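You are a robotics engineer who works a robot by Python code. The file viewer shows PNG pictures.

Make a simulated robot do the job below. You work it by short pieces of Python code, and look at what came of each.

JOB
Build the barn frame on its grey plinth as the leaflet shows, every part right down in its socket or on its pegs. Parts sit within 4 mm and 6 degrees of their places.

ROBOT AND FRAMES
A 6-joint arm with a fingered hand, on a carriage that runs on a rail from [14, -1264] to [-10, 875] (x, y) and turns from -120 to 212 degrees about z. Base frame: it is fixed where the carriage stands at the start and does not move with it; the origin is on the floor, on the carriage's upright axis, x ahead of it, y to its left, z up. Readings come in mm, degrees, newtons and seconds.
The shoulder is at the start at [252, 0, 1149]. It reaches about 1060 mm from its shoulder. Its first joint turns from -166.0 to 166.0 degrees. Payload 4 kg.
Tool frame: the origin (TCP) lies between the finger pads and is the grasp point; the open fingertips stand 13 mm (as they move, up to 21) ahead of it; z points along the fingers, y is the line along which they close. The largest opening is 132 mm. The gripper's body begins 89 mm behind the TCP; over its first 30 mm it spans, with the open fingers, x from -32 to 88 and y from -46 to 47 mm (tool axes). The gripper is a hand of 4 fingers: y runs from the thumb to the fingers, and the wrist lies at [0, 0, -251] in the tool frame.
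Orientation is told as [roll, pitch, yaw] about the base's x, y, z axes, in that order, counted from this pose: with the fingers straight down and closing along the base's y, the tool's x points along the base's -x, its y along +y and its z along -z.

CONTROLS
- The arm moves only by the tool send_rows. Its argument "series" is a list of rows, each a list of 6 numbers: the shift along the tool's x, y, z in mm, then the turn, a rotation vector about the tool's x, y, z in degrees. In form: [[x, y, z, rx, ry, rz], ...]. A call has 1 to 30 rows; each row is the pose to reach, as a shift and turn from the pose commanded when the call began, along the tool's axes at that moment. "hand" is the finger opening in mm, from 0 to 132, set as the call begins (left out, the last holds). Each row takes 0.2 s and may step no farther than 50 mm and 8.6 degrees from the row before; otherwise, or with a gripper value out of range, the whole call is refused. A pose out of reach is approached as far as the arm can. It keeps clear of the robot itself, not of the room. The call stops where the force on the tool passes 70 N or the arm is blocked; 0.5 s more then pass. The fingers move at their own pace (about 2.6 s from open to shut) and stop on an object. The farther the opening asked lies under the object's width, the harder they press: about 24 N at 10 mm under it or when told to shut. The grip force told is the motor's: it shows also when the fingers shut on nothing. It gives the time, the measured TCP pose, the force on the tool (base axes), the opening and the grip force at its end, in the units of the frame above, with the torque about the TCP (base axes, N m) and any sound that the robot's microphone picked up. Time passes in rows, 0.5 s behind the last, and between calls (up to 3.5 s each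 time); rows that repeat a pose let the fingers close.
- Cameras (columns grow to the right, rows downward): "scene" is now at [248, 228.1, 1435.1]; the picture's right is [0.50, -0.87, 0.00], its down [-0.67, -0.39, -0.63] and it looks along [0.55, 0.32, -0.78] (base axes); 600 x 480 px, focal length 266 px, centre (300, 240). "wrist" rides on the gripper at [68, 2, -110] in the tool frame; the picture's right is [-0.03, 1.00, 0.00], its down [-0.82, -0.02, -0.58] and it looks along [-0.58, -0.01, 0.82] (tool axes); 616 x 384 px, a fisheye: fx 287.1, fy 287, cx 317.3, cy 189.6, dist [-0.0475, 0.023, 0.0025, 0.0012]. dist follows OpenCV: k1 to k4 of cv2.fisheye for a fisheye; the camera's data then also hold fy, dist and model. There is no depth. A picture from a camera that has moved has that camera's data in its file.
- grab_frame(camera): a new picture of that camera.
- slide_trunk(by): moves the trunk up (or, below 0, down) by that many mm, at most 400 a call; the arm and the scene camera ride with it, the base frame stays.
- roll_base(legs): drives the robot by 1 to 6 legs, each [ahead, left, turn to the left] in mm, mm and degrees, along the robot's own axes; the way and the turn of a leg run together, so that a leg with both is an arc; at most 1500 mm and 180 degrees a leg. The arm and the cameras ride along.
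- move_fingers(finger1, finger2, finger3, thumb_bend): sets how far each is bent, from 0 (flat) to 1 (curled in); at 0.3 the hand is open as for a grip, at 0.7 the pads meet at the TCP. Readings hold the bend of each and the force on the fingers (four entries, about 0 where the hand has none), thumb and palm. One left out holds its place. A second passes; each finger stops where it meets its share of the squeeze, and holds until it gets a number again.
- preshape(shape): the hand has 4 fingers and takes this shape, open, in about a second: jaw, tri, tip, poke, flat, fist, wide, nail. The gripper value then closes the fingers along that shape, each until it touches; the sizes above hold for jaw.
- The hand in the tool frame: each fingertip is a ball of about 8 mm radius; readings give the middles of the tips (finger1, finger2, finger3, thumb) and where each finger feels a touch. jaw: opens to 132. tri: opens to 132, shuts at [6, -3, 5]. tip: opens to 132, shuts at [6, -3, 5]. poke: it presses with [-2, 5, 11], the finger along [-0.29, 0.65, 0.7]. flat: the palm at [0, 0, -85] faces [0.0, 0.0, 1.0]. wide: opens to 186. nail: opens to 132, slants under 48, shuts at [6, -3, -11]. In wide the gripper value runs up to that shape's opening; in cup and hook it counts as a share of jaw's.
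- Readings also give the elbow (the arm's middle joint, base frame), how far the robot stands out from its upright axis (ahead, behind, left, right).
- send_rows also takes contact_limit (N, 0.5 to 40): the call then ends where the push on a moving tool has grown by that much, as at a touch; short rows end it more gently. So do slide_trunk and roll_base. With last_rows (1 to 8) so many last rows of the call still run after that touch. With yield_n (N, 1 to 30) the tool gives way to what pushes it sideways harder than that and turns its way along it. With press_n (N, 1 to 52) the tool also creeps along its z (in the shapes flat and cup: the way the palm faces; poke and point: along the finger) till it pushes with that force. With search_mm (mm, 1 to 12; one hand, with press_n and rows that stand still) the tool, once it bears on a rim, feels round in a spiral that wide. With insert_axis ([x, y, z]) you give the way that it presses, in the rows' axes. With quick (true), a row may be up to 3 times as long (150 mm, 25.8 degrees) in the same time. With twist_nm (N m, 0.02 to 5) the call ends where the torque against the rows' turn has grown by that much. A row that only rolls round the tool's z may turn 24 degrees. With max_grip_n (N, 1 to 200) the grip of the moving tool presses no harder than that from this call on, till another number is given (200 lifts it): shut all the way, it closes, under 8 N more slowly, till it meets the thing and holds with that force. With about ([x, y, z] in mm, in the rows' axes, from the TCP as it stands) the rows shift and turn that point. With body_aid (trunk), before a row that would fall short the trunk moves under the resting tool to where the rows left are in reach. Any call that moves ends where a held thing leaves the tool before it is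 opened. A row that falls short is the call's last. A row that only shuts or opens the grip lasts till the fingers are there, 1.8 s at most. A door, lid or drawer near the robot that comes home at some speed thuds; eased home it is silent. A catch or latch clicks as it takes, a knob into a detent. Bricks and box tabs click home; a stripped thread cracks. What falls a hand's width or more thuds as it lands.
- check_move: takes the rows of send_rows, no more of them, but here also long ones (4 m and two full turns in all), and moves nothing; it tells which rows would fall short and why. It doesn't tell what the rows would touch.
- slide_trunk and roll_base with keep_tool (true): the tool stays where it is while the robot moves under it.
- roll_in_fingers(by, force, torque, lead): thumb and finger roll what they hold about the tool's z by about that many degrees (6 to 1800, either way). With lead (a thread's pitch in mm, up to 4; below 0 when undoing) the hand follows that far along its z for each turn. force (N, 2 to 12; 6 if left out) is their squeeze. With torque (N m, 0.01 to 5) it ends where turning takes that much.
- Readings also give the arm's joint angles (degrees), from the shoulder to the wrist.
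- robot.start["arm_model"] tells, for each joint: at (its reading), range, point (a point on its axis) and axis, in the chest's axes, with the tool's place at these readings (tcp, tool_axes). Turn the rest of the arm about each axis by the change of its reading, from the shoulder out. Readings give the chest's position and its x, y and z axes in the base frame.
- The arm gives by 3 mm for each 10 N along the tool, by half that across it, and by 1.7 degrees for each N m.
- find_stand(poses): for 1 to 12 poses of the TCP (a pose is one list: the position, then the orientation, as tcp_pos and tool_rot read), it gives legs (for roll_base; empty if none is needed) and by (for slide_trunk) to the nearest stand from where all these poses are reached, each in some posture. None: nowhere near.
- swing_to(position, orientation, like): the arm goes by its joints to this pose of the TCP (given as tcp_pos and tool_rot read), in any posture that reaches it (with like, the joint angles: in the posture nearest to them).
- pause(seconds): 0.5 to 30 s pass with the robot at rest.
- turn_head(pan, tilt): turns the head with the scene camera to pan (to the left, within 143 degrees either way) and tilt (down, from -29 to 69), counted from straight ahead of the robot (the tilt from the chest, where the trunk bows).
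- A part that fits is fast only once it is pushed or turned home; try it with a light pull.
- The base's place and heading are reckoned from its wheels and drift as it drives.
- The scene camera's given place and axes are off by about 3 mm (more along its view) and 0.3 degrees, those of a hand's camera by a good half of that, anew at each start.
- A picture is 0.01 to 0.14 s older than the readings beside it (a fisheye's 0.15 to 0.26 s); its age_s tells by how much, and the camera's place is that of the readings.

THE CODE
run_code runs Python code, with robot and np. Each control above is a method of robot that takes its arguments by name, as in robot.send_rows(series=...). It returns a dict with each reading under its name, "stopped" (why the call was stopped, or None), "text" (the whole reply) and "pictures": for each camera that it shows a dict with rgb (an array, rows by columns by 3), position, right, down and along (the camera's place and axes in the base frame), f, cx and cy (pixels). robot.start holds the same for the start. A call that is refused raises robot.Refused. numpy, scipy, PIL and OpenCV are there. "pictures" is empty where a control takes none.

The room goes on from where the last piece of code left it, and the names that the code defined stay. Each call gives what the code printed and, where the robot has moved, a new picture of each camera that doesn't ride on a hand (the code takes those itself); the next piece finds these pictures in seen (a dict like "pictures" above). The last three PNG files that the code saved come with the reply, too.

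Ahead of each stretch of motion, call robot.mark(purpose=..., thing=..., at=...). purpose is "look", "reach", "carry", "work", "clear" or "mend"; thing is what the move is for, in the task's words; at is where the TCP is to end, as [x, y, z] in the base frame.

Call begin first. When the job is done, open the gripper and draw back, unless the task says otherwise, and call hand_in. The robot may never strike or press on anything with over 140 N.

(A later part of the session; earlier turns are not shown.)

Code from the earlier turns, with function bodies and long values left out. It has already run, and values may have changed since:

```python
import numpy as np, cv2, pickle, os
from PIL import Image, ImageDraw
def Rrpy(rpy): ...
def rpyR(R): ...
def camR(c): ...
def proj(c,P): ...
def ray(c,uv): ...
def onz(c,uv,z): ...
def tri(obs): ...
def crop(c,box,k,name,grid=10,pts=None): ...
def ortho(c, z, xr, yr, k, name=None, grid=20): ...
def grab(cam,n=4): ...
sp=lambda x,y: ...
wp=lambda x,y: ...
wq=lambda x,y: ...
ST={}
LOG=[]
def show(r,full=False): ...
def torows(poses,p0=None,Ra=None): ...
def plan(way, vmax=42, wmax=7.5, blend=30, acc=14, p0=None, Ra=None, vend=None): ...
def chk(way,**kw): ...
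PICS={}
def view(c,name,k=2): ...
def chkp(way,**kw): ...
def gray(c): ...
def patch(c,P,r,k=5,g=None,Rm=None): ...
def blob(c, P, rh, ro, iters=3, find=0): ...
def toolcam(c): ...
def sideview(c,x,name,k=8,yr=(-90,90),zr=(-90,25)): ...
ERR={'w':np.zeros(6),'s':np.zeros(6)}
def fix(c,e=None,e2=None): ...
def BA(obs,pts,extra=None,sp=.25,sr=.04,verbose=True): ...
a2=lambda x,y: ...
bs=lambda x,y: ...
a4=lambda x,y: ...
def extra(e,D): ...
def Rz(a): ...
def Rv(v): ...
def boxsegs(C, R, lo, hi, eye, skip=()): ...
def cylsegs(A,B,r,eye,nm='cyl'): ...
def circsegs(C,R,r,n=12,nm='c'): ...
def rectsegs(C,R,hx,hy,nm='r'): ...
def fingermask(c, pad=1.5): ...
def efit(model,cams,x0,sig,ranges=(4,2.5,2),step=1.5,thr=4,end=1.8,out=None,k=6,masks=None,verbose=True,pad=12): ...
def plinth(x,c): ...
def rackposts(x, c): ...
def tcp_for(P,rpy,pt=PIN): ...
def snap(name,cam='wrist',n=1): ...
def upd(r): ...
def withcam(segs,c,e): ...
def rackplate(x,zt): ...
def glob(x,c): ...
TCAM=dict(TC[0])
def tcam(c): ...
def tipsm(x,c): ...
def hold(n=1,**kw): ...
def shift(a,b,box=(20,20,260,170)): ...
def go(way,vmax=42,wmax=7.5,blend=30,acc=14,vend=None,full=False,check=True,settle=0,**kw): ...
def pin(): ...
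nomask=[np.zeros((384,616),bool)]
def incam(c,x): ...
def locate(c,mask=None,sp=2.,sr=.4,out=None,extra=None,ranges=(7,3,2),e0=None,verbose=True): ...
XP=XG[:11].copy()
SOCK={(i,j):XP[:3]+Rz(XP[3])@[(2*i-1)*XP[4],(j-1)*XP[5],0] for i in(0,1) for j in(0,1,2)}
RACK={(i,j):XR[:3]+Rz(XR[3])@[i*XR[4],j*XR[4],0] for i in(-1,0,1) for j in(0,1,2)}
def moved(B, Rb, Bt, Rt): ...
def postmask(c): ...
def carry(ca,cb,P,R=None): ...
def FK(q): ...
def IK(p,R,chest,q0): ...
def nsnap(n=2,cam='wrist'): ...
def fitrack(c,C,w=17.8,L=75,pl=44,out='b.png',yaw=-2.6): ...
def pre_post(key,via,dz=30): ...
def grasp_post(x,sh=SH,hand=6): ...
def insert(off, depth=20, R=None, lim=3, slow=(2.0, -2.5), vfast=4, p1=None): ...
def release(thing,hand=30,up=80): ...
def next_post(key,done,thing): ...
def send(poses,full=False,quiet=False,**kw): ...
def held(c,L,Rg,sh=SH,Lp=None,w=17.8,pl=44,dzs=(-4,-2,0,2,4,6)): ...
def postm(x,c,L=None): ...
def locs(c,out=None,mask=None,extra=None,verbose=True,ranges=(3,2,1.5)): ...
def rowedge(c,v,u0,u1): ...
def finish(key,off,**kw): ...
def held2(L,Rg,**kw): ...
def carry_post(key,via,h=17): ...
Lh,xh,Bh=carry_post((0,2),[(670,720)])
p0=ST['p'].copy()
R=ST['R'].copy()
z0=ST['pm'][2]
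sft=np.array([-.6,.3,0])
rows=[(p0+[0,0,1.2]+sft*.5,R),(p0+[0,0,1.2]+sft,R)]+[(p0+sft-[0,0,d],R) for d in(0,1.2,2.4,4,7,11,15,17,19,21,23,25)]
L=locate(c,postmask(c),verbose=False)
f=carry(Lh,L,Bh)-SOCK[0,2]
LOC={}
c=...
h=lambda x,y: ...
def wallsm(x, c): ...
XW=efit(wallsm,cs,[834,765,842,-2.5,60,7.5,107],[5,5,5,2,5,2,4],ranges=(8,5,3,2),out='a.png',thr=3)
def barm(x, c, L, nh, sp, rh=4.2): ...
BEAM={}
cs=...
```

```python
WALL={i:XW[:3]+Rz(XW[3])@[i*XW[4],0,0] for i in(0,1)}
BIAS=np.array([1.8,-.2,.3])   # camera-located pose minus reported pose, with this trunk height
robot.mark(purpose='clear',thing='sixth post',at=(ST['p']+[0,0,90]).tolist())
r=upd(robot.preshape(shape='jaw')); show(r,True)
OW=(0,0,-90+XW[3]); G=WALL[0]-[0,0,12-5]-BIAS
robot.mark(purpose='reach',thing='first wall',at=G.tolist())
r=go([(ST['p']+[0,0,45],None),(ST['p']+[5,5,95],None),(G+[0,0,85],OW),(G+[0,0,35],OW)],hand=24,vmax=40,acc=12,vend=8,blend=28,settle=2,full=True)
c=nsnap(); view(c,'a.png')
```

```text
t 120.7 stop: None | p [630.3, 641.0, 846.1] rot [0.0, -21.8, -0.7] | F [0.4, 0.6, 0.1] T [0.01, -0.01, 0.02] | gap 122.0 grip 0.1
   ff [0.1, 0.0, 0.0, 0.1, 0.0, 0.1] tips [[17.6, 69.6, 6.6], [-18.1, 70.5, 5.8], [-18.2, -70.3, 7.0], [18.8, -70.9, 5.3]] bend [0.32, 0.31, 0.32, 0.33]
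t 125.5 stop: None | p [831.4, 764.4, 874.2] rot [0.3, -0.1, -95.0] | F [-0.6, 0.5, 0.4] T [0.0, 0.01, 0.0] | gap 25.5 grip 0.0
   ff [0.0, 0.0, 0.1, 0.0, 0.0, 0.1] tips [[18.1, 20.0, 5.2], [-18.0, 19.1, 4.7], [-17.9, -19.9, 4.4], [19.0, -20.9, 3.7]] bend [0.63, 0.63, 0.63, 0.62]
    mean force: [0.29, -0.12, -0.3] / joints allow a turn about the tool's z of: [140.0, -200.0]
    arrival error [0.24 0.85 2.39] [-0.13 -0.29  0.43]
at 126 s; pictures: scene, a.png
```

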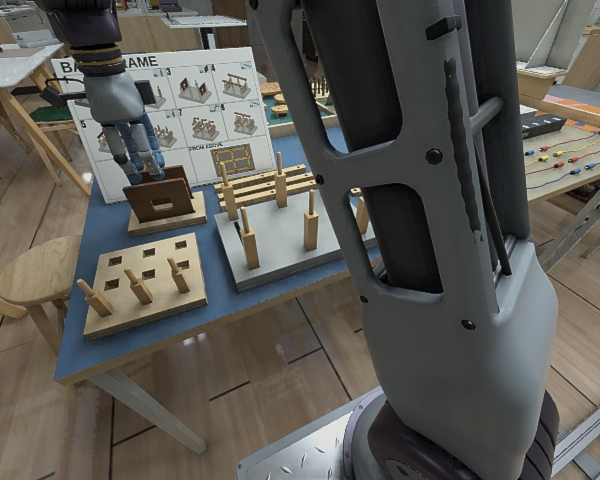

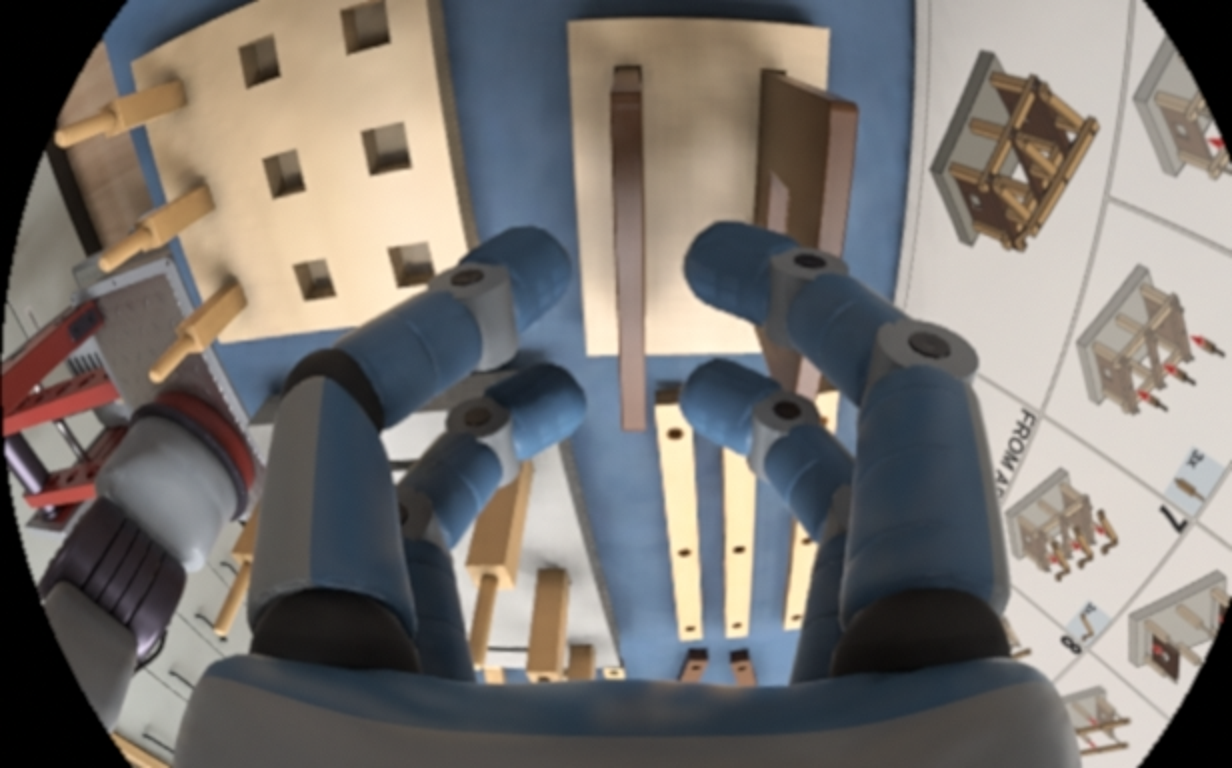

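```python
f=fix(c)
def wall1(x,c):
    # top centre, rotvec, thickness, width, height ; wall along local x
    return boxsegs(np.array(x[:3]),Rv(x[3:6]),[-x[7]/2,-x[6]/2,-x[8]],[x[7]/2,x[6]/2,0],c['position'],skip=c.get('skip',()))
f['skip']=('z-',)
xw=efit(wall1,[f],[*(WALL[0]-BIAS),0,0,OW[2],8,107.5,80],[3,3,1.5,.7,.7,2,.3,.3,.01],ranges=(5,3,2),out='b.png',thr=3,end=3)
def tooltrue(f):
    t=fix(TCAM); R=camR(f).T@camR(t); return f['position']-R@t['position'],R
tp,tR=tooltrue(f); print(tp,rpyR(tR),'wall in tool',tR.T@(xw[:3]-tp))
Image.fromarray(np.clip(c['rgb'],0,255).astype(np.uint8)).crop((455,10,616,310)).rotate(90,expand=True).resize((1500,805),Image.BICUBIC).transpose(Image.ROTATE_180).save('a.png')
```

```text
fit [829.87 764.92 844.65   1.37   0.8  -95.75   8.16 107.54  80.  ] +- [0.03 0.22 0.68 0.36 0.36 0.03 0.05 0.29 0.01] n 244 med 0.24 inl 0.93
[830.78 764.75 873.38] [  0.29  -0.08 -95.01] wall in tool [ 0.13 -1.07 28.73]
at 126 s; pictures: b.png, a.png
```

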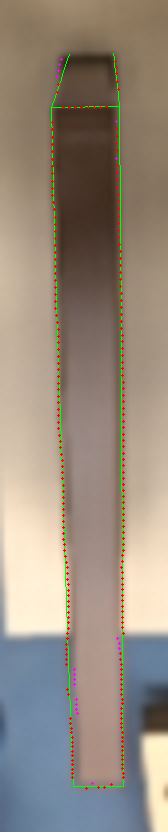

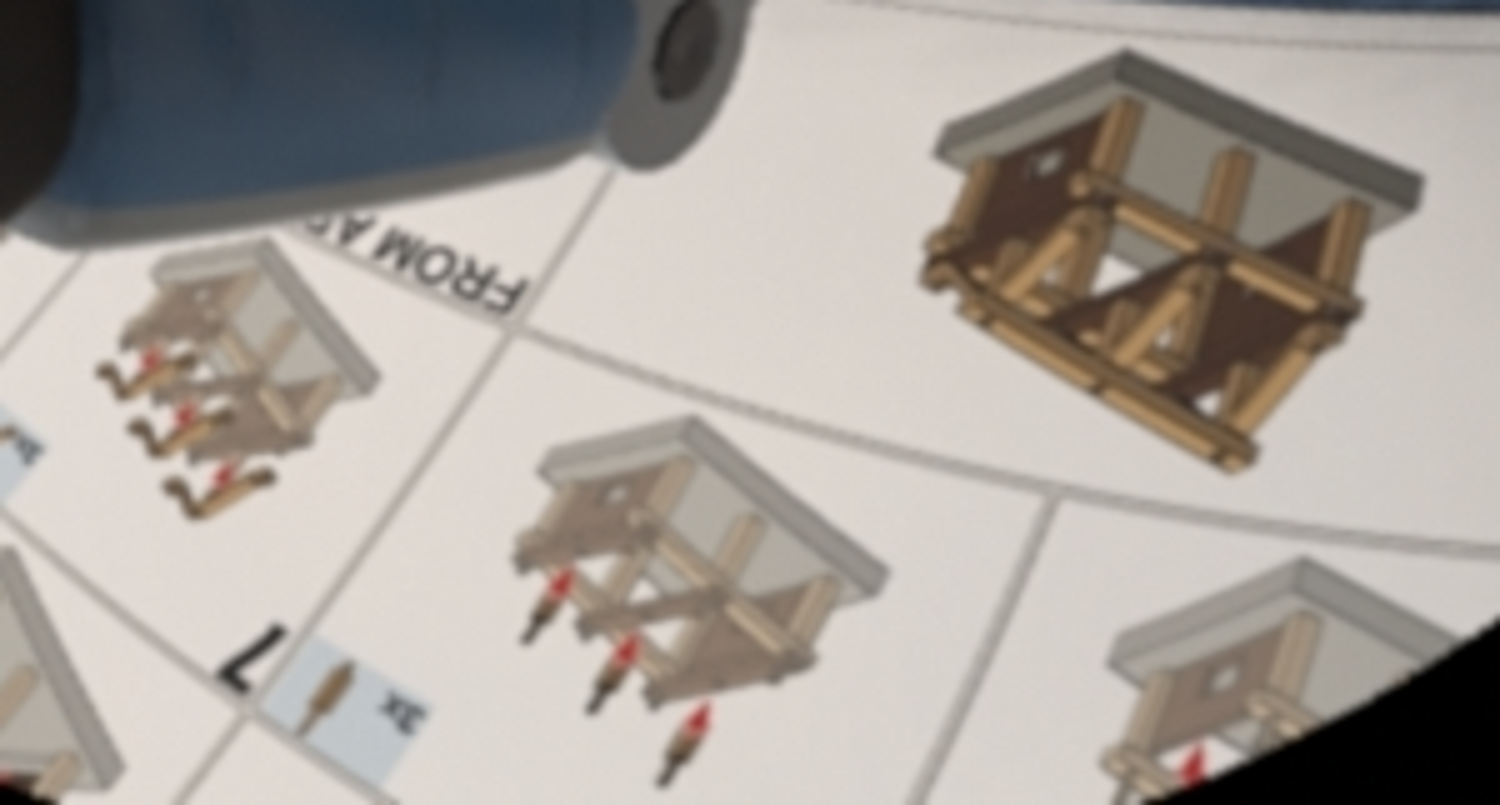

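```python
def toward(f,C,Rp,want,yawonly=True):
    # commanded pose that brings part frame (C,Rp) to the tool place `want`; the part's x along the tool's -x
    tp,tR=tooltrue(f); a=np.degrees(np.arctan2(Rp[1,0],Rp[0,0]))-rpyR(tR)[2]; a=(a+90)%180-90
    Rn=Rz(a)@tR; return ST['p']+(C-Rn@np.array(want,float)-tp),Rz(a)@ST['R']
p,R=toward(f,xw[:3],Rz(xw[5]),[0,.2,-7]); print(p-ST['p'])
r=go([(p+[0,0,20],R),(p,R)],vmax=8,acc=5,blend=5,contact_limit=5)
if not r['stopped']: r=hold(1,hand=0,full=True)
c=nsnap(); view(c,'a.png')
POSTS=[SOCK[k][:2] for k in SOCK]; KINGS=[RACK[-1,j][:2] for j in range(3)]
def wallway(j,zf=16):
    p=ST['p']; zt=p[2]+26+zf; C=XP[:3]+Rz(XP[3])@[0,105*j,0]; cx=lambda y:XP[0]-np.tan(np.radians(XP[3]))*(y-XP[1])-BIAS[0]
    return [(p+[0,0,22],None),(p+[0,0,48],None),([745,755,p[2]+48],(0,0,-40)),([cx(700),700,p[2]+48],(0,0,XP[3])),([cx(C[1]),C[1]-BIAS[1],zt],(0,0,XP[3]))]
def wallclear(poses):
    out=[]
    for (p,R),(q,Q) in zip(poses[:-1],poses[1:]):
        for u in np.linspace(0,1,6):
            pp=p+(q-p)*u+BIAS; ax=(R[:,0]*(1-u)+Q[:,0]*u)[:2]; S=pp[:2]+np.outer(np.linspace(-54,54,28),ax/np.linalg.norm(ax))
            out.append([min(np.maximum(abs(S-P).max(1)-9,0).min() for P in POSTS),min(np.linalg.norm(S-P,axis=1).min()-12 for P in KINGS)])
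    return np.min(out,0)
ps=plan(wallway(-1),vmax=34,acc=7,vend=8,blend=20); print(len(ps),wallclear(ps))
```

```text
[ -1.08   0.18 -35.74]
t 127.6 stop: None | p [829.5, 765.2, 837.7] rot [0.3, 0.0, -96.1] | F [-0.3, 0.2, 0.6] T [-0.03, 0.02, -0.01] | gap 25.5 grip 0.0
    joints allow a turn about the tool's z of: [140.0, -200.0]
t 129.1 stop: None | p [829.4, 765.2, 837.5] rot [0.3, 0.0, -96.1] | F [0.1, 0.3, 0.4] T [0.04, 0.01, 0.04] | gap 4.8 grip 24.6
   ff [11.6, 11.7, 11.0, 0.0, 12.0, 0.0] tips [[18.8, 9.3, 4.9], [-18.1, 9.2, 4.8], [-18.0, -9.4, 4.2], [18.4, -9.0, 5.1]] bend [0.7, 0.7, 0.7, 0.68]
    mean force: [-0.06, -0.05, 0.04] / touch: [[17.8, 4.0, 5.1], [-18.2, 4.4, 5.3], [-17.9, -4.1, 3.9], [18.7, -4.2, 5.1]] / joints allow a turn about the tool's z of: [140.0, -200.0]
26 [ 6.83 27.67]
at 129 s; pictures: scene, a.png
```

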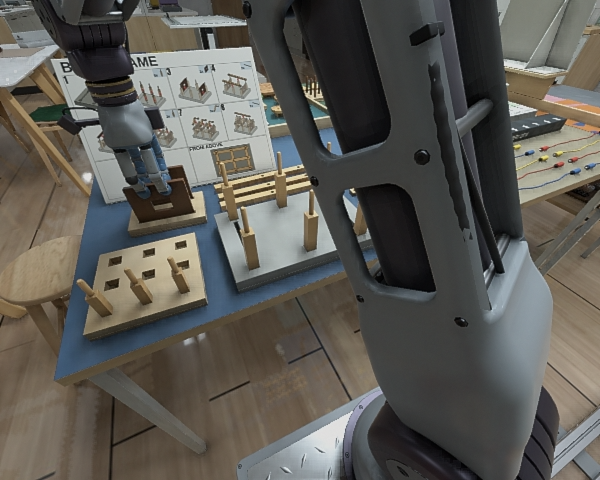

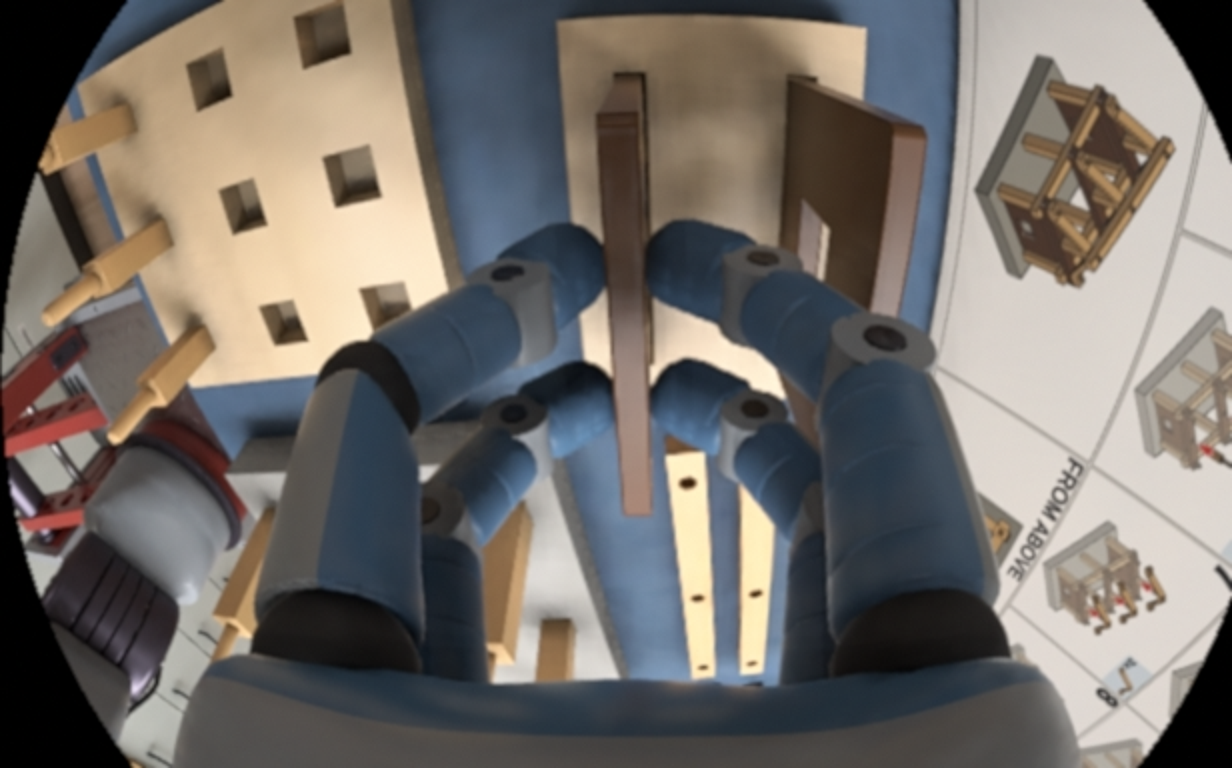

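```python
def wallway(j,zf=14):
    p=ST['p']; zt=p[2]+26+zf; C=XP[:3]+Rz(XP[3])@[0,105*j,0]; cx=lambda y:XP[0]-np.tan(np.radians(XP[3]))*(y-XP[1])-BIAS[0]
    return [(p+[0,0,22],None),(p+[0,0,48],None),([745,765,p[2]+48],(0,0,-38)),([cx(718),718,p[2]+48],(0,0,XP[3])),([cx(C[1]),C[1]-BIAS[1],zt],(0,0,XP[3]))]
way=wallway(-1); ps=plan(way,vmax=32,acc=7,vend=8,blend=20); print(len(ps),wallclear(ps))
zg=ST['pm'][2]
robot.mark(purpose='carry',thing='first wall',at=(np.array(way[-1][0])-[0,0,34]).tolist())
r=go(way,vmax=32,acc=7,vend=8,blend=20,settle=2,full=True)
c=nsnap(); view(c,'a.png')
```

```text
27 [ 6.84 18.63]
t 135.1 stop: None | p [684.4, 428.5, 876.2] rot [0.1, 0.2, -0.3] | F [0.2, -0.3, -0.2] T [0.01, -0.01, 0.01] | gap 4.8 grip 24.1
   ff [21.6, 20.9, 19.9, 0.0, 22.5, 0.0] tips [[18.8, 9.3, 4.9], [-18.1, 9.2, 4.8], [-18.0, -9.4, 4.2], [18.0, -7.7, 3.8]] bend [0.7, 0.7, 0.7, 0.69]
    mean force: [-0.22, 0.22, -0.75] / touch: [[17.6, 4.7, 5.2], [-17.6, 3.9, 4.0], [-16.9, -3.8, 3.3], [18.6, -4.4, 3.5]] / joints allow a turn about the tool's z of: [270.0, -60.0]
    arrival error [ 0.65 -2.1  -1.66] [0.1  0.2  0.17]
at 135 s; pictures: scene, a.png
```

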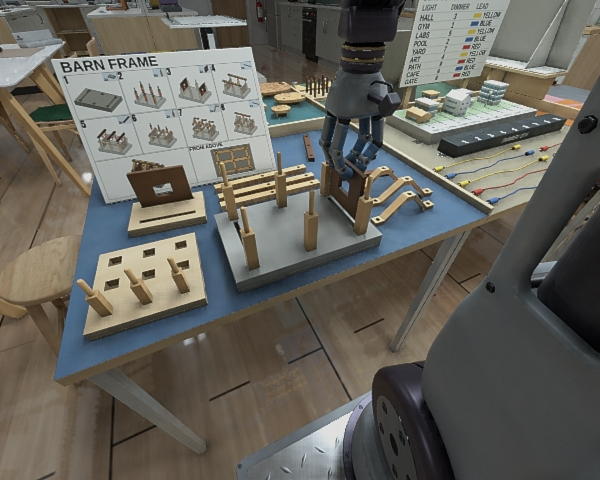

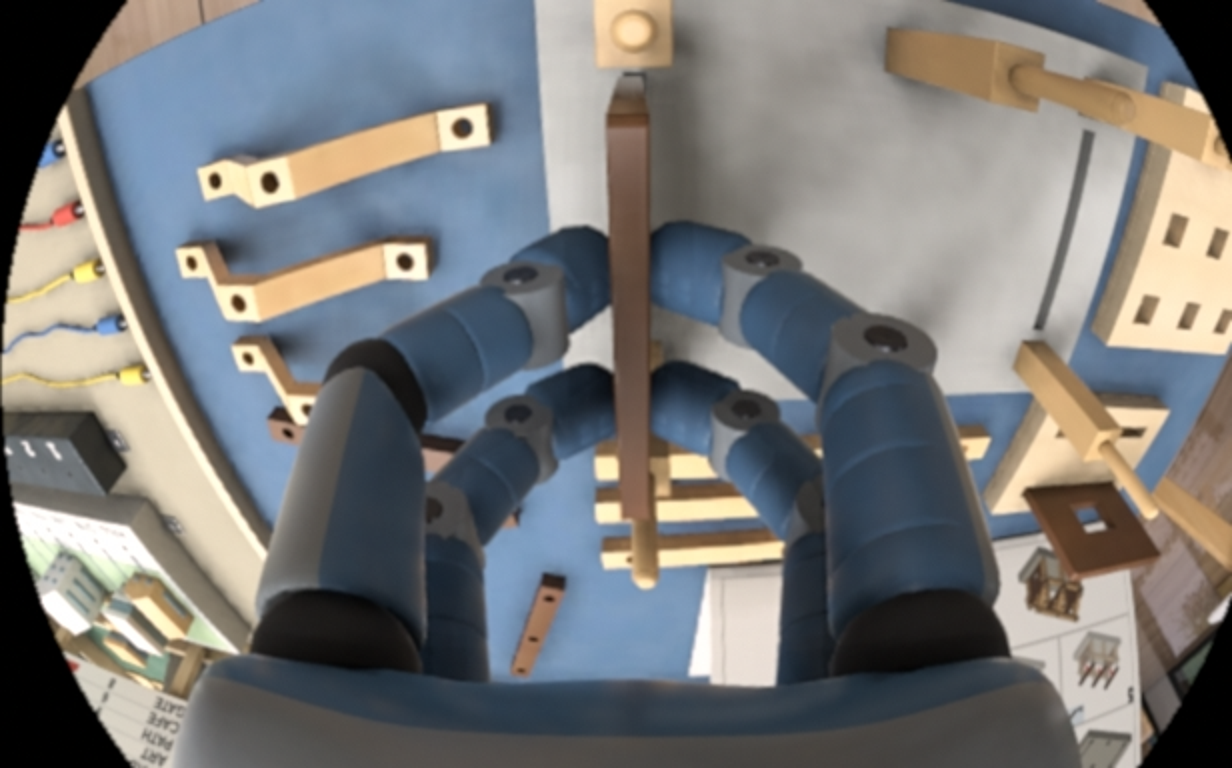

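```python
def boxmask(c,C,R,lo,hi,m,pad=1.5):
    lo=np.array(lo,float)-pad;hi=np.array(hi,float)+pad; ax=int(np.argmax(hi-lo)); n=max(1,int((hi-lo)[ax]/12))
    for k in range(n):
        l=lo.copy();h=hi.copy(); l[ax]=lo[ax]+(hi-lo)[ax]*k/n; h[ax]=lo[ax]+(hi-lo)[ax]*(k+1)/n
        P=np.array([[a,b,d] for a in(l[0],h[0]) for b in(l[1],(l[1]+h[1])/2,h[1]) for d in(l[2],(l[2]+h[2])/2,h[2])])@np.array(R).T+C
        if ((P-c['position'])@c['along']).min()<5: continue
        cv2.fillConvexPoly(m,cv2.convexHull(np.round(proj(c,P)).astype(np.int32)),1)
RP=Rz(XP[3]); BUILT=[]
for k in SOCK: BUILT+=[(SOCK[k],RP,[-9,-9,3],[9,9,75]),(SOCK[k],RP,[-4,-4,75],[4,4,119])]
def builtmask(c,more=(),pad=2):
    f=fix(c); f['position']=f['position']+(BIAS if c.get('model') else 0); m=np.zeros(c['rgb'].shape[:2],np.uint8)
    for b in list(BUILT)+list(more): boxmask(f,*b,m,pad)
    return (m>0)|(fingermask(c) if c.get('model') else False)
def inhand(c,lo,hi):
    f=fix(c); tp,tR=tooltrue(f); return (tp+BIAS,tR,lo,hi)
m=builtmask(c,[inhand(c,[-54,-4.5,-8],[54,4.5,88])]); Lh=locate(c,m,out='c.png')
tp,tR=tooltrue(Lh); print('tool',tp,rpyR(tR))
crop(c,(295,25,340,85),18,'a.png')
xw=efit(wall1,[Lh],[*(tp+tR@[0,.2,-7.5]),0,0,-.3,8.1,107.5,95],[2,2,1,1.5,.7,1,.2,.3,.05],ranges=(4,3,2),out='b.png',thr=3,end=2,masks=nomask)
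SLOT={j:XP[:3]+RP@[0,105*j,0] for j in(-1,1)}
Rw=Rv(xw[3:6]); Bh=xw[:3]+Rw@[0,0,-95]; print('foot-slot',RP.T@(Bh-SLOT[-1]),'ends',RP.T@(Bh+Rw@[-53.75,0,0]-SLOT[-1]),RP.T@(Bh+Rw@[53.75,0,0]-SLOT[-1]),'in tool',tR.T@(xw[:3]-tp))
```

```text
fit [ 0.5   0.79 -0.43  0.03  0.03 -0.02] +- [0.33 0.28 0.24 0.05 0.07 0.05] n 416 med 0.07 inl 0.98
   camera correction (base axes) [0.41 0.49 0.81] [0.01 0.03 0.03]
tool [684.91 428.85 875.75] [ 0.03  0.05 -0.26]
fit [685.19 428.36 884.11   0.05   0.73  -1.14   7.86 107.59  95.  ] +- [0.19 0.02 0.31 0.08 0.07 0.03 0.04 0.29 0.05] n 314 med 0.35 inl 0.82
foot-slot [-1.55 -1.96 13.87] ends [-55.29  -1.33  14.55] [52.19 -2.58 13.19] in tool [-0.27 -0.48 -8.36]
at 135 s; pictures: c.png, a.png, b.png
```

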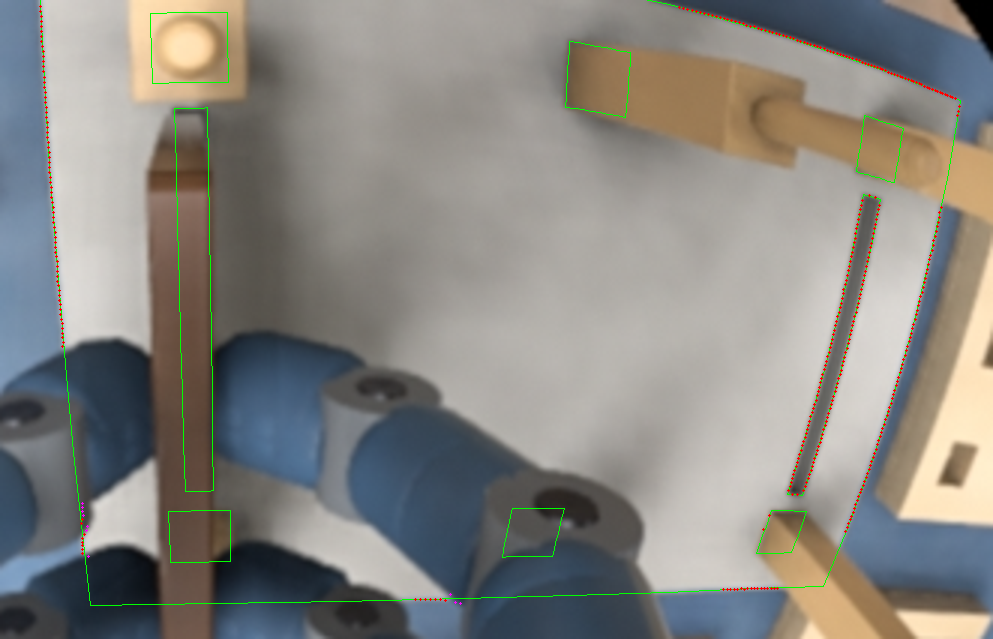

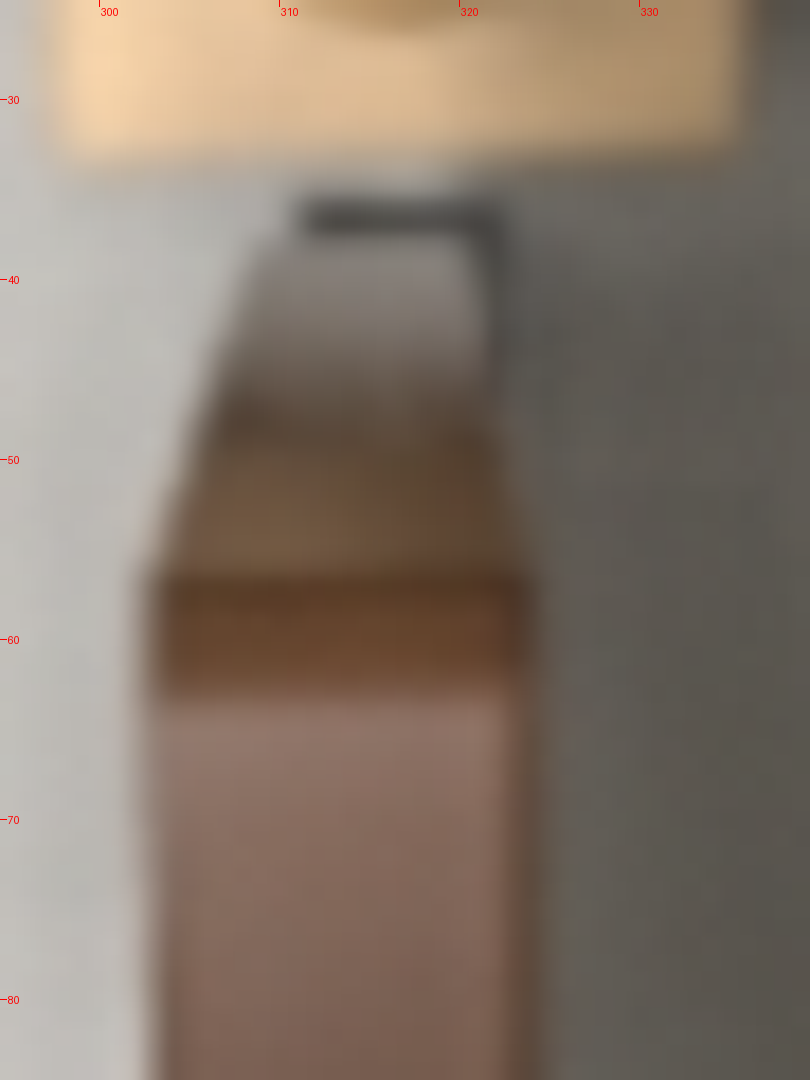

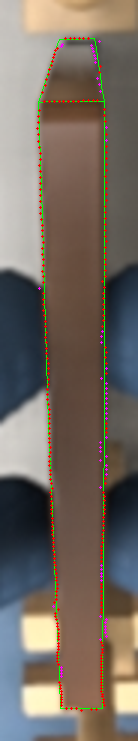

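```python
def wall2(x,c):
    C=np.array(x[:3]);R=Rv(x[3:6]);t=x[6]/2;w=x[7]/2;H=x[8];ch=x[9];P=lambda a,b,d:C+R@[a,b,d]
    o=[(P(-w+ch,s*t,0),P(w-ch,s*t,0),'top%d'%s) for s in(-1,1)]
    o+=[(P(-w+ch,-t,0),P(-w+ch,t,0),'nu'),(P(-w,-t,-ch),P(-w,t,-ch),'nl'),(P(w-ch,-t,0),P(w-ch,t,0),'fu'),(P(-w,-t,-H),P(-w,t,-H),'bot')]
    o+=[(P(-w,s*t,-ch),P(-w,s*t,-H),'v%d'%s) for s in c.get('vs',(-1,1))]
    return o
def fitwall(L,roll=0,pitch=0,yaw=None,rg=(1.5,1.2,1.2),dz=-8):
    tp,tR=tooltrue(L); e=rpyR(tR)
    x0=np.r_[tp+tR@[0,-.3,dz],roll,pitch,e[2] if yaw is None else yaw,7.9,107.6,95,2]
    return efit(wall2,[L],x0,[2,2,1,1.5,1,1,.2,.2,.05,.3],ranges=rg,out='b.png',thr=2.5,end=2,masks=nomask,step=1)
def wallrep(x,L,j):
    Rw=Rv(x[3:6]); B=x[:3]+Rw@[0,0,-95]; tp,tR=tooltrue(L)
    print('foot-slot',RP.T@(B-SLOT[j]),'ends',RP.T@(B+Rw@[-53.8,0,0]-SLOT[j]),RP.T@(B+Rw@[53.8,0,0]-SLOT[j]),'in tool',tR.T@(x[:3]-tp))
    print('bottom edge px',proj(L,[B+Rw@[-53.8,s*3.95,0] for s in(-1,1)]).ravel()); return B,Rw
xw=fitwall(Lh,0,0,-1.1); Bh,Rw=wallrep(xw,Lh,-1)
g=gray(c); print(g[33:42,312:319].mean(1).round(0)); print(g[38:41,304:326].round(0))
# second view: the scene camera
sc=nsnap(3,'scene'); Ls,e=locs(sc,mask=builtmask(sc,[(Bh,Rw,[-54,-4,0],[54,4,95])],pad=1)); ERR['s2']=e
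xs=efit(wall1,[Ls],xw[:9],[.2,.2,.3,1.5,1.5,.1,.05,.2,.05],ranges=(2,1.5),out='c.png',thr=2.5,end=1.5,step=1,k=9,masks=[builtmask(sc,[inhand(c,[-30,-60,-90],[30,60,14])],pad=1)])
```

```text
fit [685.31 428.38 886.    -0.16   0.84  -1.14   7.71 107.67  95.     2.26] +- [0.13 0.01 0.22 0.06 0.06 0.02 0.03 0.2  0.05 0.05] n 473 med 0.32 inl 0.90
foot-slot [-1.63 -2.29 15.76] ends [-55.42  -1.65  16.55] [52.16 -2.92 14.97] in tool [ -0.39  -0.45 -10.25]
bottom edge px [308.79  35.71 320.62  35.56]
[172. 161. 139.  96.  81. 112. 128. 128. 123.]
[[183. 181. 180. 176. 167. 153. 142. 125. 112. 109. 110. 112. 113. 115. 114. 112.  99.  79.  72.  85.  94.  96.]
 [185. 184. 183. 176. 161. 140. 132. 128. 126. 127. 128. 128. 129. 129. 130. 127. 114.  89.  74.  82.  91.  93.]
 [185. 184. 182. 172. 149. 130. 126. 127. 127. 128. 127. 127. 128. 128. 129. 128. 118.  96.  78.  83.  89.  91.]]
fit [ 1.43 -4.45  2.08 -0.13 -0.23 -0.  ] +- [0.66 0.52 0.3  0.06 0.07 0.03] n 463 med 0.06 inl 0.98
fit [685.45 428.53 886.05   0.32   0.39  -1.18   7.71 107.6   95.  ] +- [0.18 0.19 0.29 0.22 0.42 0.1  0.05 0.2  0.05] n 46 med 0.05 inl 1.00
at 135 s; pictures: b.png, c.png
```

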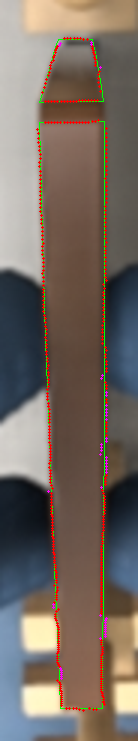

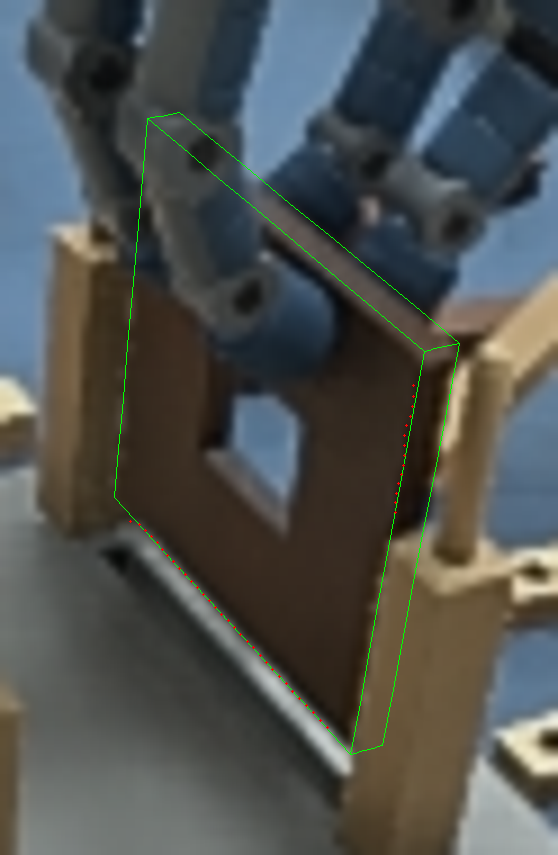

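```python
def fitwall(L,roll=0,pitch=0,yaw=None,rg=(1.5,1.2,1.2),dz=-8.3,vb=None,ub=None):
    tp,tR=tooltrue(L); e=rpyR(tR)
    x0=np.r_[tp+tR@[0,-.3,dz],roll,pitch,e[2] if yaw is None else yaw,7.8,107.6,95,2.1]
    mk=np.zeros((384,616),bool)
    x=efit(lambda x,c:[s for s in wall2(x,c) if s[2]!='bot'],[L],x0,[2,2,.5,1.5,.02,1,.2,.2,.05,.3],ranges=rg,out='b.png',thr=2.5,end=2,masks=[mk],step=1)
    return x
for pt in(0.,.05,.1):
    xw=fitwall(Lh,0,pt,-1.1); Bh,Rw=wallrep(xw,Lh,-1)
xw=fitwall(Lh,0,.05,-1.1); Bh,Rw=wallrep(xw,Lh,-1)
p,R=moved(Bh,Rz(xw[5]),SLOT[-1]+[0,0,3],RP)
r=go([(p+[0,0,4],R),(p,R)],vmax=5,acc=3,blend=3,settle=2,contact_limit=3)
c=nsnap(); L=locate(c,builtmask(c,[inhand(c,[-54,-4.5,-8],[54,4.5,88])]))
B2,R2=carry(Lh,L,Bh,Rw); print('ends',RP.T@(B2+R2@[-53.8,0,0]-SLOT[-1]),RP.T@(B2+R2@[53.8,0,0]-SLOT[-1]))
crop(c,(295,25,340,65),18,'a.png',pts=proj(L,[SLOT[-1]+RP@[-54.25,s*4.1,0] for s in(-1,1)]))
```

```text
fit [685.57 428.37 885.02  -0.26   0.    -1.12   7.82 107.74  95.     2.34] +- [0.13 0.01 0.22 0.05 0.02 0.02 0.03 0.19 0.05 0.05] n 461 med 0.33 inl 0.89
foot-slot [ 0.03 -2.46 14.77] ends [-53.76  -1.86  14.77] [53.83 -3.07 14.77] in tool [-0.66 -0.47 -9.27]
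bottom edge px [308.62  37.83 320.33  37.67]
fit [685.57 428.37 885.06  -0.26   0.05  -1.12   7.81 107.75  95.     2.33] +- [0.13 0.01 0.22 0.05 0.02 0.02 0.03 0.19 0.05 0.05] n 461 med 0.33 inl 0.89
foot-slot [-0.05 -2.46 14.81] ends [-53.85  -1.85  14.86] [53.74 -3.06 14.77] in tool [-0.65 -0.47 -9.31]
bottom edge px [308.62  37.72 320.34  37.56]
fit [685.56 428.37 885.09  -0.26   0.1   -1.12   7.8  107.76  95.     2.33] +- [0.13 0.01 0.22 0.05 0.02 0.02 0.03 0.19 0.05 0.05] n 462 med 0.34 inl 0.88
foot-slot [-0.14 -2.45 14.85] ends [-53.94  -1.85  14.94] [53.66 -3.06 14.75] in tool [-0.65 -0.47 -9.34]
bottom edge px [308.63  37.61 320.35  37.45]
fit [685.57 428.37 885.06  -0.26   0.05  -1.12   7.81 107.75  95.     2.33] +- [0.13 0.01 0.22 0.05 0.02 0.02 0.03 0.19 0.05 0.05] n 461 med 0.33 inl 0.89
foot-slot [-0.05 -2.46 14.81] ends [-53.85  -1.85  14.86] [53.74 -3.06 14.77] in tool [-0.65 -0.47 -9.31]
bottom edge px [308.62  37.72 320.34  37.56]
t 136.5 stop: None | p [688.1, 431.5, 864.0] rot [0.0, 0.1, 0.1] | F [0.0, 0.3, -0.6] T [0.01, -0.02, 0.02] | gap 4.8 grip 24.3
    mean force: [0.04, 0.1, -0.32] / touch: [[18.1, 4.6, 5.0], [-17.6, 3.8, 4.1], [-18.3, -3.7, 3.7], [17.5, -3.6, 3.7]] / joints allow a turn about the tool's z of: [270.0, -60.0]
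fit [ 0.58  1.07  0.12  0.09  0.06 -0.18] +- [0.34 0.26 0.25 0.05 0.07 0.05] n 403 med 0.06 inl 0.99
   camera correction (base axes) [0.96 0.56 0.52] [-0.05  0.1   0.18]
ends [-51.63   0.4    3.87] [55.97  0.11  3.71]
at 137 s; pictures: scene, b.png, a.png
```

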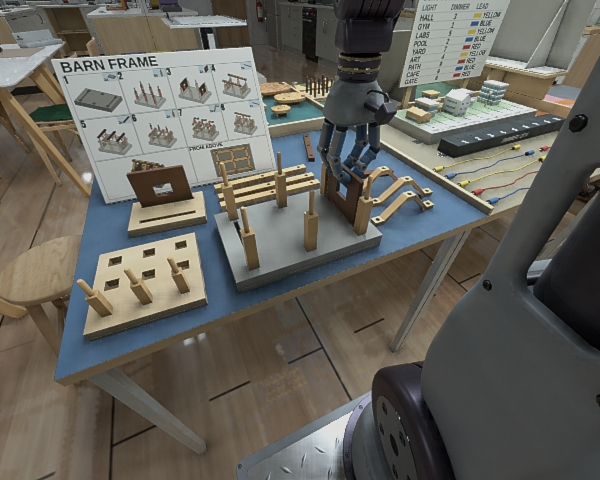

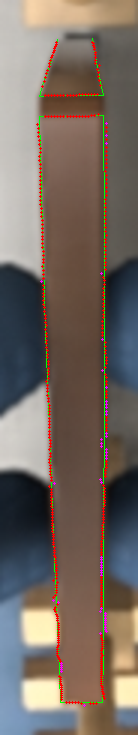

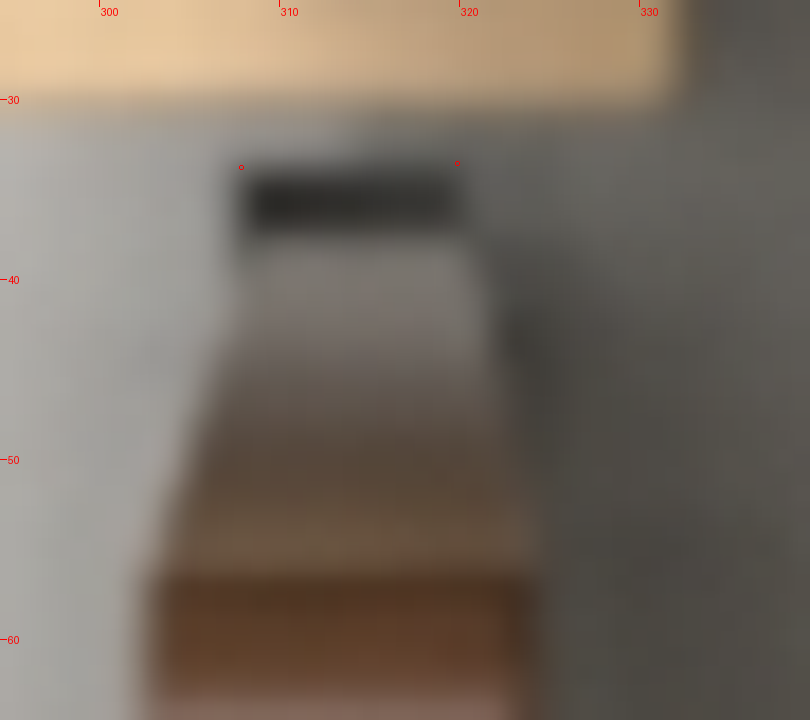

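```python
def insert2(off,depth=20,dyaw=0,about=None,lim=3,vfast=4,vslow=1.2):
    # small last correction first, then straight down
    h=off[2]; p0=ST['p'].copy(); Ra=ST['R'].copy(); z0=ST['pm'][2]; R=Rz(dyaw)@Ra
    p1=p0-[off[0],off[1],0]
    if about is not None: p1=p1+(Rz(dyaw)-np.eye(3))@(p0-about)
    rows=[(p1-[0,0,min(.8,h*.25)],R)]; z=h-min(.8,h*.25)
    while z>-depth-5 and len(rows)<30:
        z-= vslow if z>-2.5 else (2 if z<-depth+5 else vfast); rows.append((p1+[0,0,z-h],R))
    r=send(rows,contact_limit=lim,full=True); d=z0-ST['pm'][2]-h; print('depth reached %.1f of %.1f'%(d,depth)); return d
def wallcheck(j):
    c=nsnap(1); L=locate(c,builtmask(c,[inhand(c,[-54,-4.5,-8],[54,4.5,88])]),verbose=False)
    B2,R2=carry(Lh,L,Bh,Rw); e=[RP.T@(B2+R2@[s*53.8,0,0]-SLOT[j])-[s*53.8,0,0] for s in(-1,1)]; print('ends',e)
    crop(c,(295,25,340,65),12,'a.png',pts=proj(L,[SLOT[j]+RP@[-54.25,s*4.1,0] for s in(-1,1)])); return np.array(e)
d=insert2(np.array([2.15,.27,3.8]),dyaw=.1); e=wallcheck(-1)
```

```text
t 138.5 stop: stopped in row 8: the force on the tool changed by as much as was asked; the commanded pose now lies on the row's line, as far along as the tool got | p [683.1, 431.4, 859.4] rot [0.0, 0.1, 0.1] | F [-0.2, 0.1, 1.7] T [0.02, 0.0, 0.0] | gap 4.9 grip 24.5
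   ff [23.8, 20.5, 21.1, 0.0, 23.4, 0.1] tips [[19.1, 9.0, 3.9], [-18.1, 9.2, 4.8], [-18.0, -9.4, 4.2], [18.9, -7.9, 3.9]] bend [0.7, 0.7, 0.7, 0.69]
    touch: [[18.0, 4.4, 4.2], [-17.8, 3.8, 4.1], [-18.1, -4.3, 4.1], [18.6, -4.2, 4.0]] / joints allow a turn about the tool's z of: [270.0, -60.0] / stopped in row 8: the force on the tool changed by as much as was asked; the commanded pose now lies on the row's line, as far along as the tool got
depth reached 0.8 of 20.0
ends [array([-1.79,  0.55,  0.47]), array([-1.79,  0.22,  0.39])]
at 139 s; pictures: scene, a.png
```

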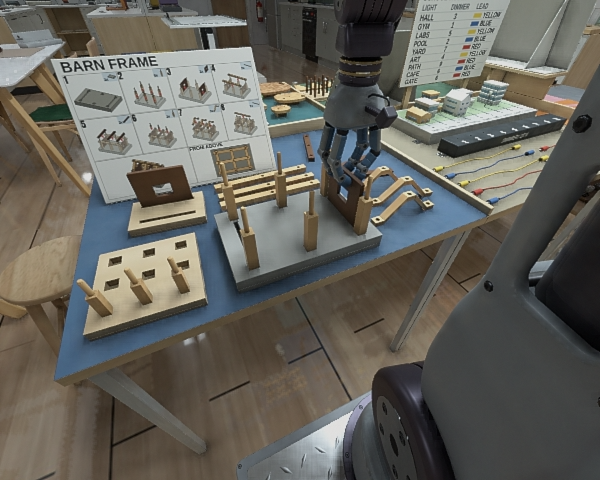

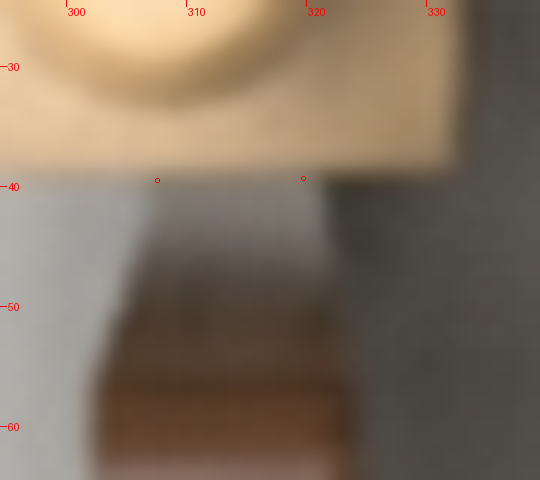

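```python
for l in LOG[-3:]: print(l['clock'],l['tcp_pos'],l['tool_rot'],l['chest position'],l['joint angles'],FK(l['joint angles'])[0]+l['chest position'],l['elbow'])
for n in list(PICS)[-5:]:
    c=PICS[n]
    if c.get('model'): tp,tR=tooltrue(fix(c)); print(n,'read',c['tp'],'cmd',c['cp'],'from cam',tp,rpyR(tR))
ch=np.array(LOG[-1]['chest position']); q0=LOG[-1]['joint angles']
qa=IK(np.array([684.4,428.5,876.2]),Rrpy((0,0,-.3)),ch,q0)[0]
for d in([0,2.5,-11.8],[-2.15,2.2,-15.6],[1,0,0],[0,1,0],[0,0,-1]): print(d,IK(np.array([684.4,428.5,876.2])+d,Rrpy((0,0,-.3)),ch,q0)[0]-qa)
```

```text
135.1 [684.4, 428.5, 876.2] [0.1, 0.2, -0.3] [307.1, 535.1, 810.7] [15.5, -1.3, 0.0, 114.0, 0.0, 67.3, -105.4] [685.54 430.16 876.03] [339.4, 526.7, 1234.9]
136.5 [688.1, 431.5, 864.0] [0.0, 0.1, 0.1] [307.1, 535.1, 810.7] [15.0, -0.6, 0.0, 115.1, 0.0, 65.6, -105.4] [687.58 433.17 864.3 ] [342.3, 525.5, 1239.7]
138.5 [683.1, 431.4, 859.4] [0.0, 0.1, 0.1] [307.0, 535.1, 810.6] [15.1, -0.9, 0.0, 116.0, -0.1, 64.9, -105.5] [684.25 432.92 860.63] [337.7, 526.2, 1236.3]
w39 read [829.4 765.2 837.5] cmd [829.81 764.89 837.86] from cam [830.13 764.37 835.13] [  0.3   -0.04 -96.02]
w40 read [684.4 428.5 876.2] cmd [684.34 428.71 876.37] from cam [684.55 428.29 874.98] [ 0.02  0.02 -0.29]
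w42 read [688.1 431.5 864. ] cmd [685.62 431.27 864.37] from cam [686.43 431.02 864.32] [-0.02 -0.01  0.05]
w43 read [683.1 431.4 859.4] cmd [683.1 431.4 859.4] from cam [683.76 431.55 861.01] [0.05 0.08 0.22]
[0, 2.5, -11.8] [-0.35  0.4   0.    1.44  0.   -1.84  0.35]
[-2.15, 2.2, -15.6] [-0.23  0.31  0.    2.15  0.   -2.46  0.23]
[1, 0, 0] [-0.04  0.13  0.   -0.14 -0.    0.01  0.04]
[0, 1, 0] [-0.14 -0.04  0.    0.04  0.   -0.    0.14]
[0, 0, -1] [-0.    0.04  0.    0.12  0.   -0.15 -0.  ]
at 139 s; pictures: none, as the robot has not moved
```

```python
robot.mark(purpose='work',thing='first wall',at=(ST['p']+[1.8,-.4,-20]).tolist())
p0=ST['p'].copy();R=ST['R'].copy();z0=ST['pm'][2]
rows=[(p0+np.array([2.1,-.45,0])*u,R) for u in np.linspace(1/6,1,6)]; rows+=[rows[-1]]*3
r=send(rows,press_n=2.5,full=True); print(z0-ST['pm'][2]); e=wallcheck(-1)
```

```text
t 140.6 stop: None | p [685.8, 430.2, 855.6] rot [0.0, 0.1, 0.1] | F [0.5, 0.0, -0.2] T [0.01, -0.02, 0.04] | gap 4.8 grip 24.2
   ff [23.6, 20.4, 21.0, 0.1, 23.1, 0.0] tips [[19.1, 9.0, 3.9], [-18.1, 9.2, 4.8], [-18.0, -9.4, 4.2], [18.9, -7.9, 3.9]] bend [0.7, 0.7, 0.7, 0.69]
    mean force: [-0.4, 0.01, -0.14] / touch: [[17.5, 4.4, 3.8], [-17.8, 4.2, 4.0], [-18.5, -4.6, 3.5], [19.3, -4.0, 4.1]] / joints allow a turn about the tool's z of: [270.0, -60.0]
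3.7999999999999545
ends [array([ 0.76, -0.38, -4.34]), array([ 0.76, -0.69, -4.42])]
at 141 s; pictures: scene, a.png
```

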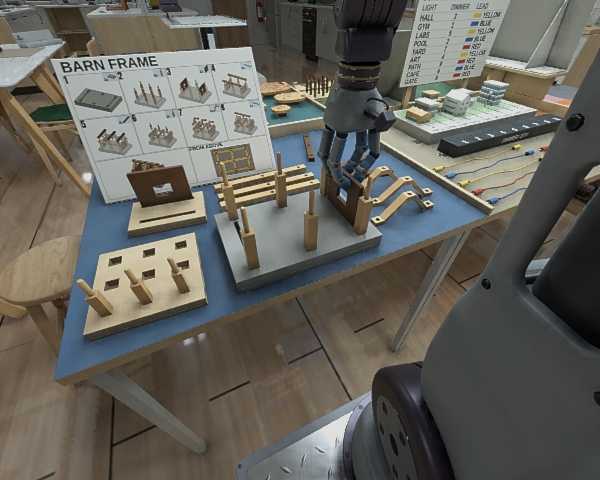

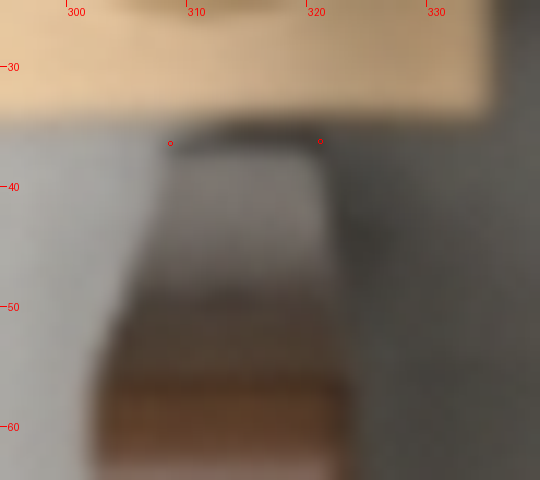

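```python
def down(dist,sft=(0,0),lim=5,v=3.5,extra=5):
    p0=ST['p'].copy();R=ST['R'].copy();z0=ST['pm'][2]; ds=[];d=0
    while d<dist+extra: d+= v if d<dist-5 else 1.8; ds.append(d)
    r=send([(p0+np.r_[np.array(sft)*min(1,(i+1)/2),-d],R) for i,d in enumerate(ds)],contact_limit=lim,full=True); print('down %.1f of %.1f'%(z0-ST['pm'][2],dist)); return r
r=down(15.6,(-.5,.4)); e=wallcheck(-1)
```

```text
t 142.5 stop: stopped in row 7: the force on the tool changed by as much as was asked; the commanded pose now lies on the row's line, as far along as the tool got | p [685.1, 431.6, 841.3] rot [0.0, 0.1, 0.1] | F [-0.2, -1.0, 1.0] T [-0.01, -0.02, 0.01] | gap 4.9 grip 24.3
   ff [23.6, 21.1, 21.7, 0.0, 23.2, 0.0] tips [[19.1, 9.0, 3.9], [-18.1, 9.2, 4.8], [-18.0, -9.4, 4.2], [18.9, -7.9, 3.9]] bend [0.7, 0.7, 0.7, 0.69]
    touch: [[18.1, 4.3, 3.7], [-18.4, 4.1, 3.8], [-17.7, -3.9, 4.2], [18.2, -4.3, 3.7]] / joints allow a turn about the tool's z of: [270.0, -60.0] / stopped in row 7: the force on the tool changed by as much as was asked; the commanded pose now lies on the row's line, as far along as the tool got
down 14.3 of 15.6
ends [array([  0.67,   0.3 , -19.36]), array([  0.67,   0.03, -19.3 ])]
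at 143 s; pictures: scene, a.png
```

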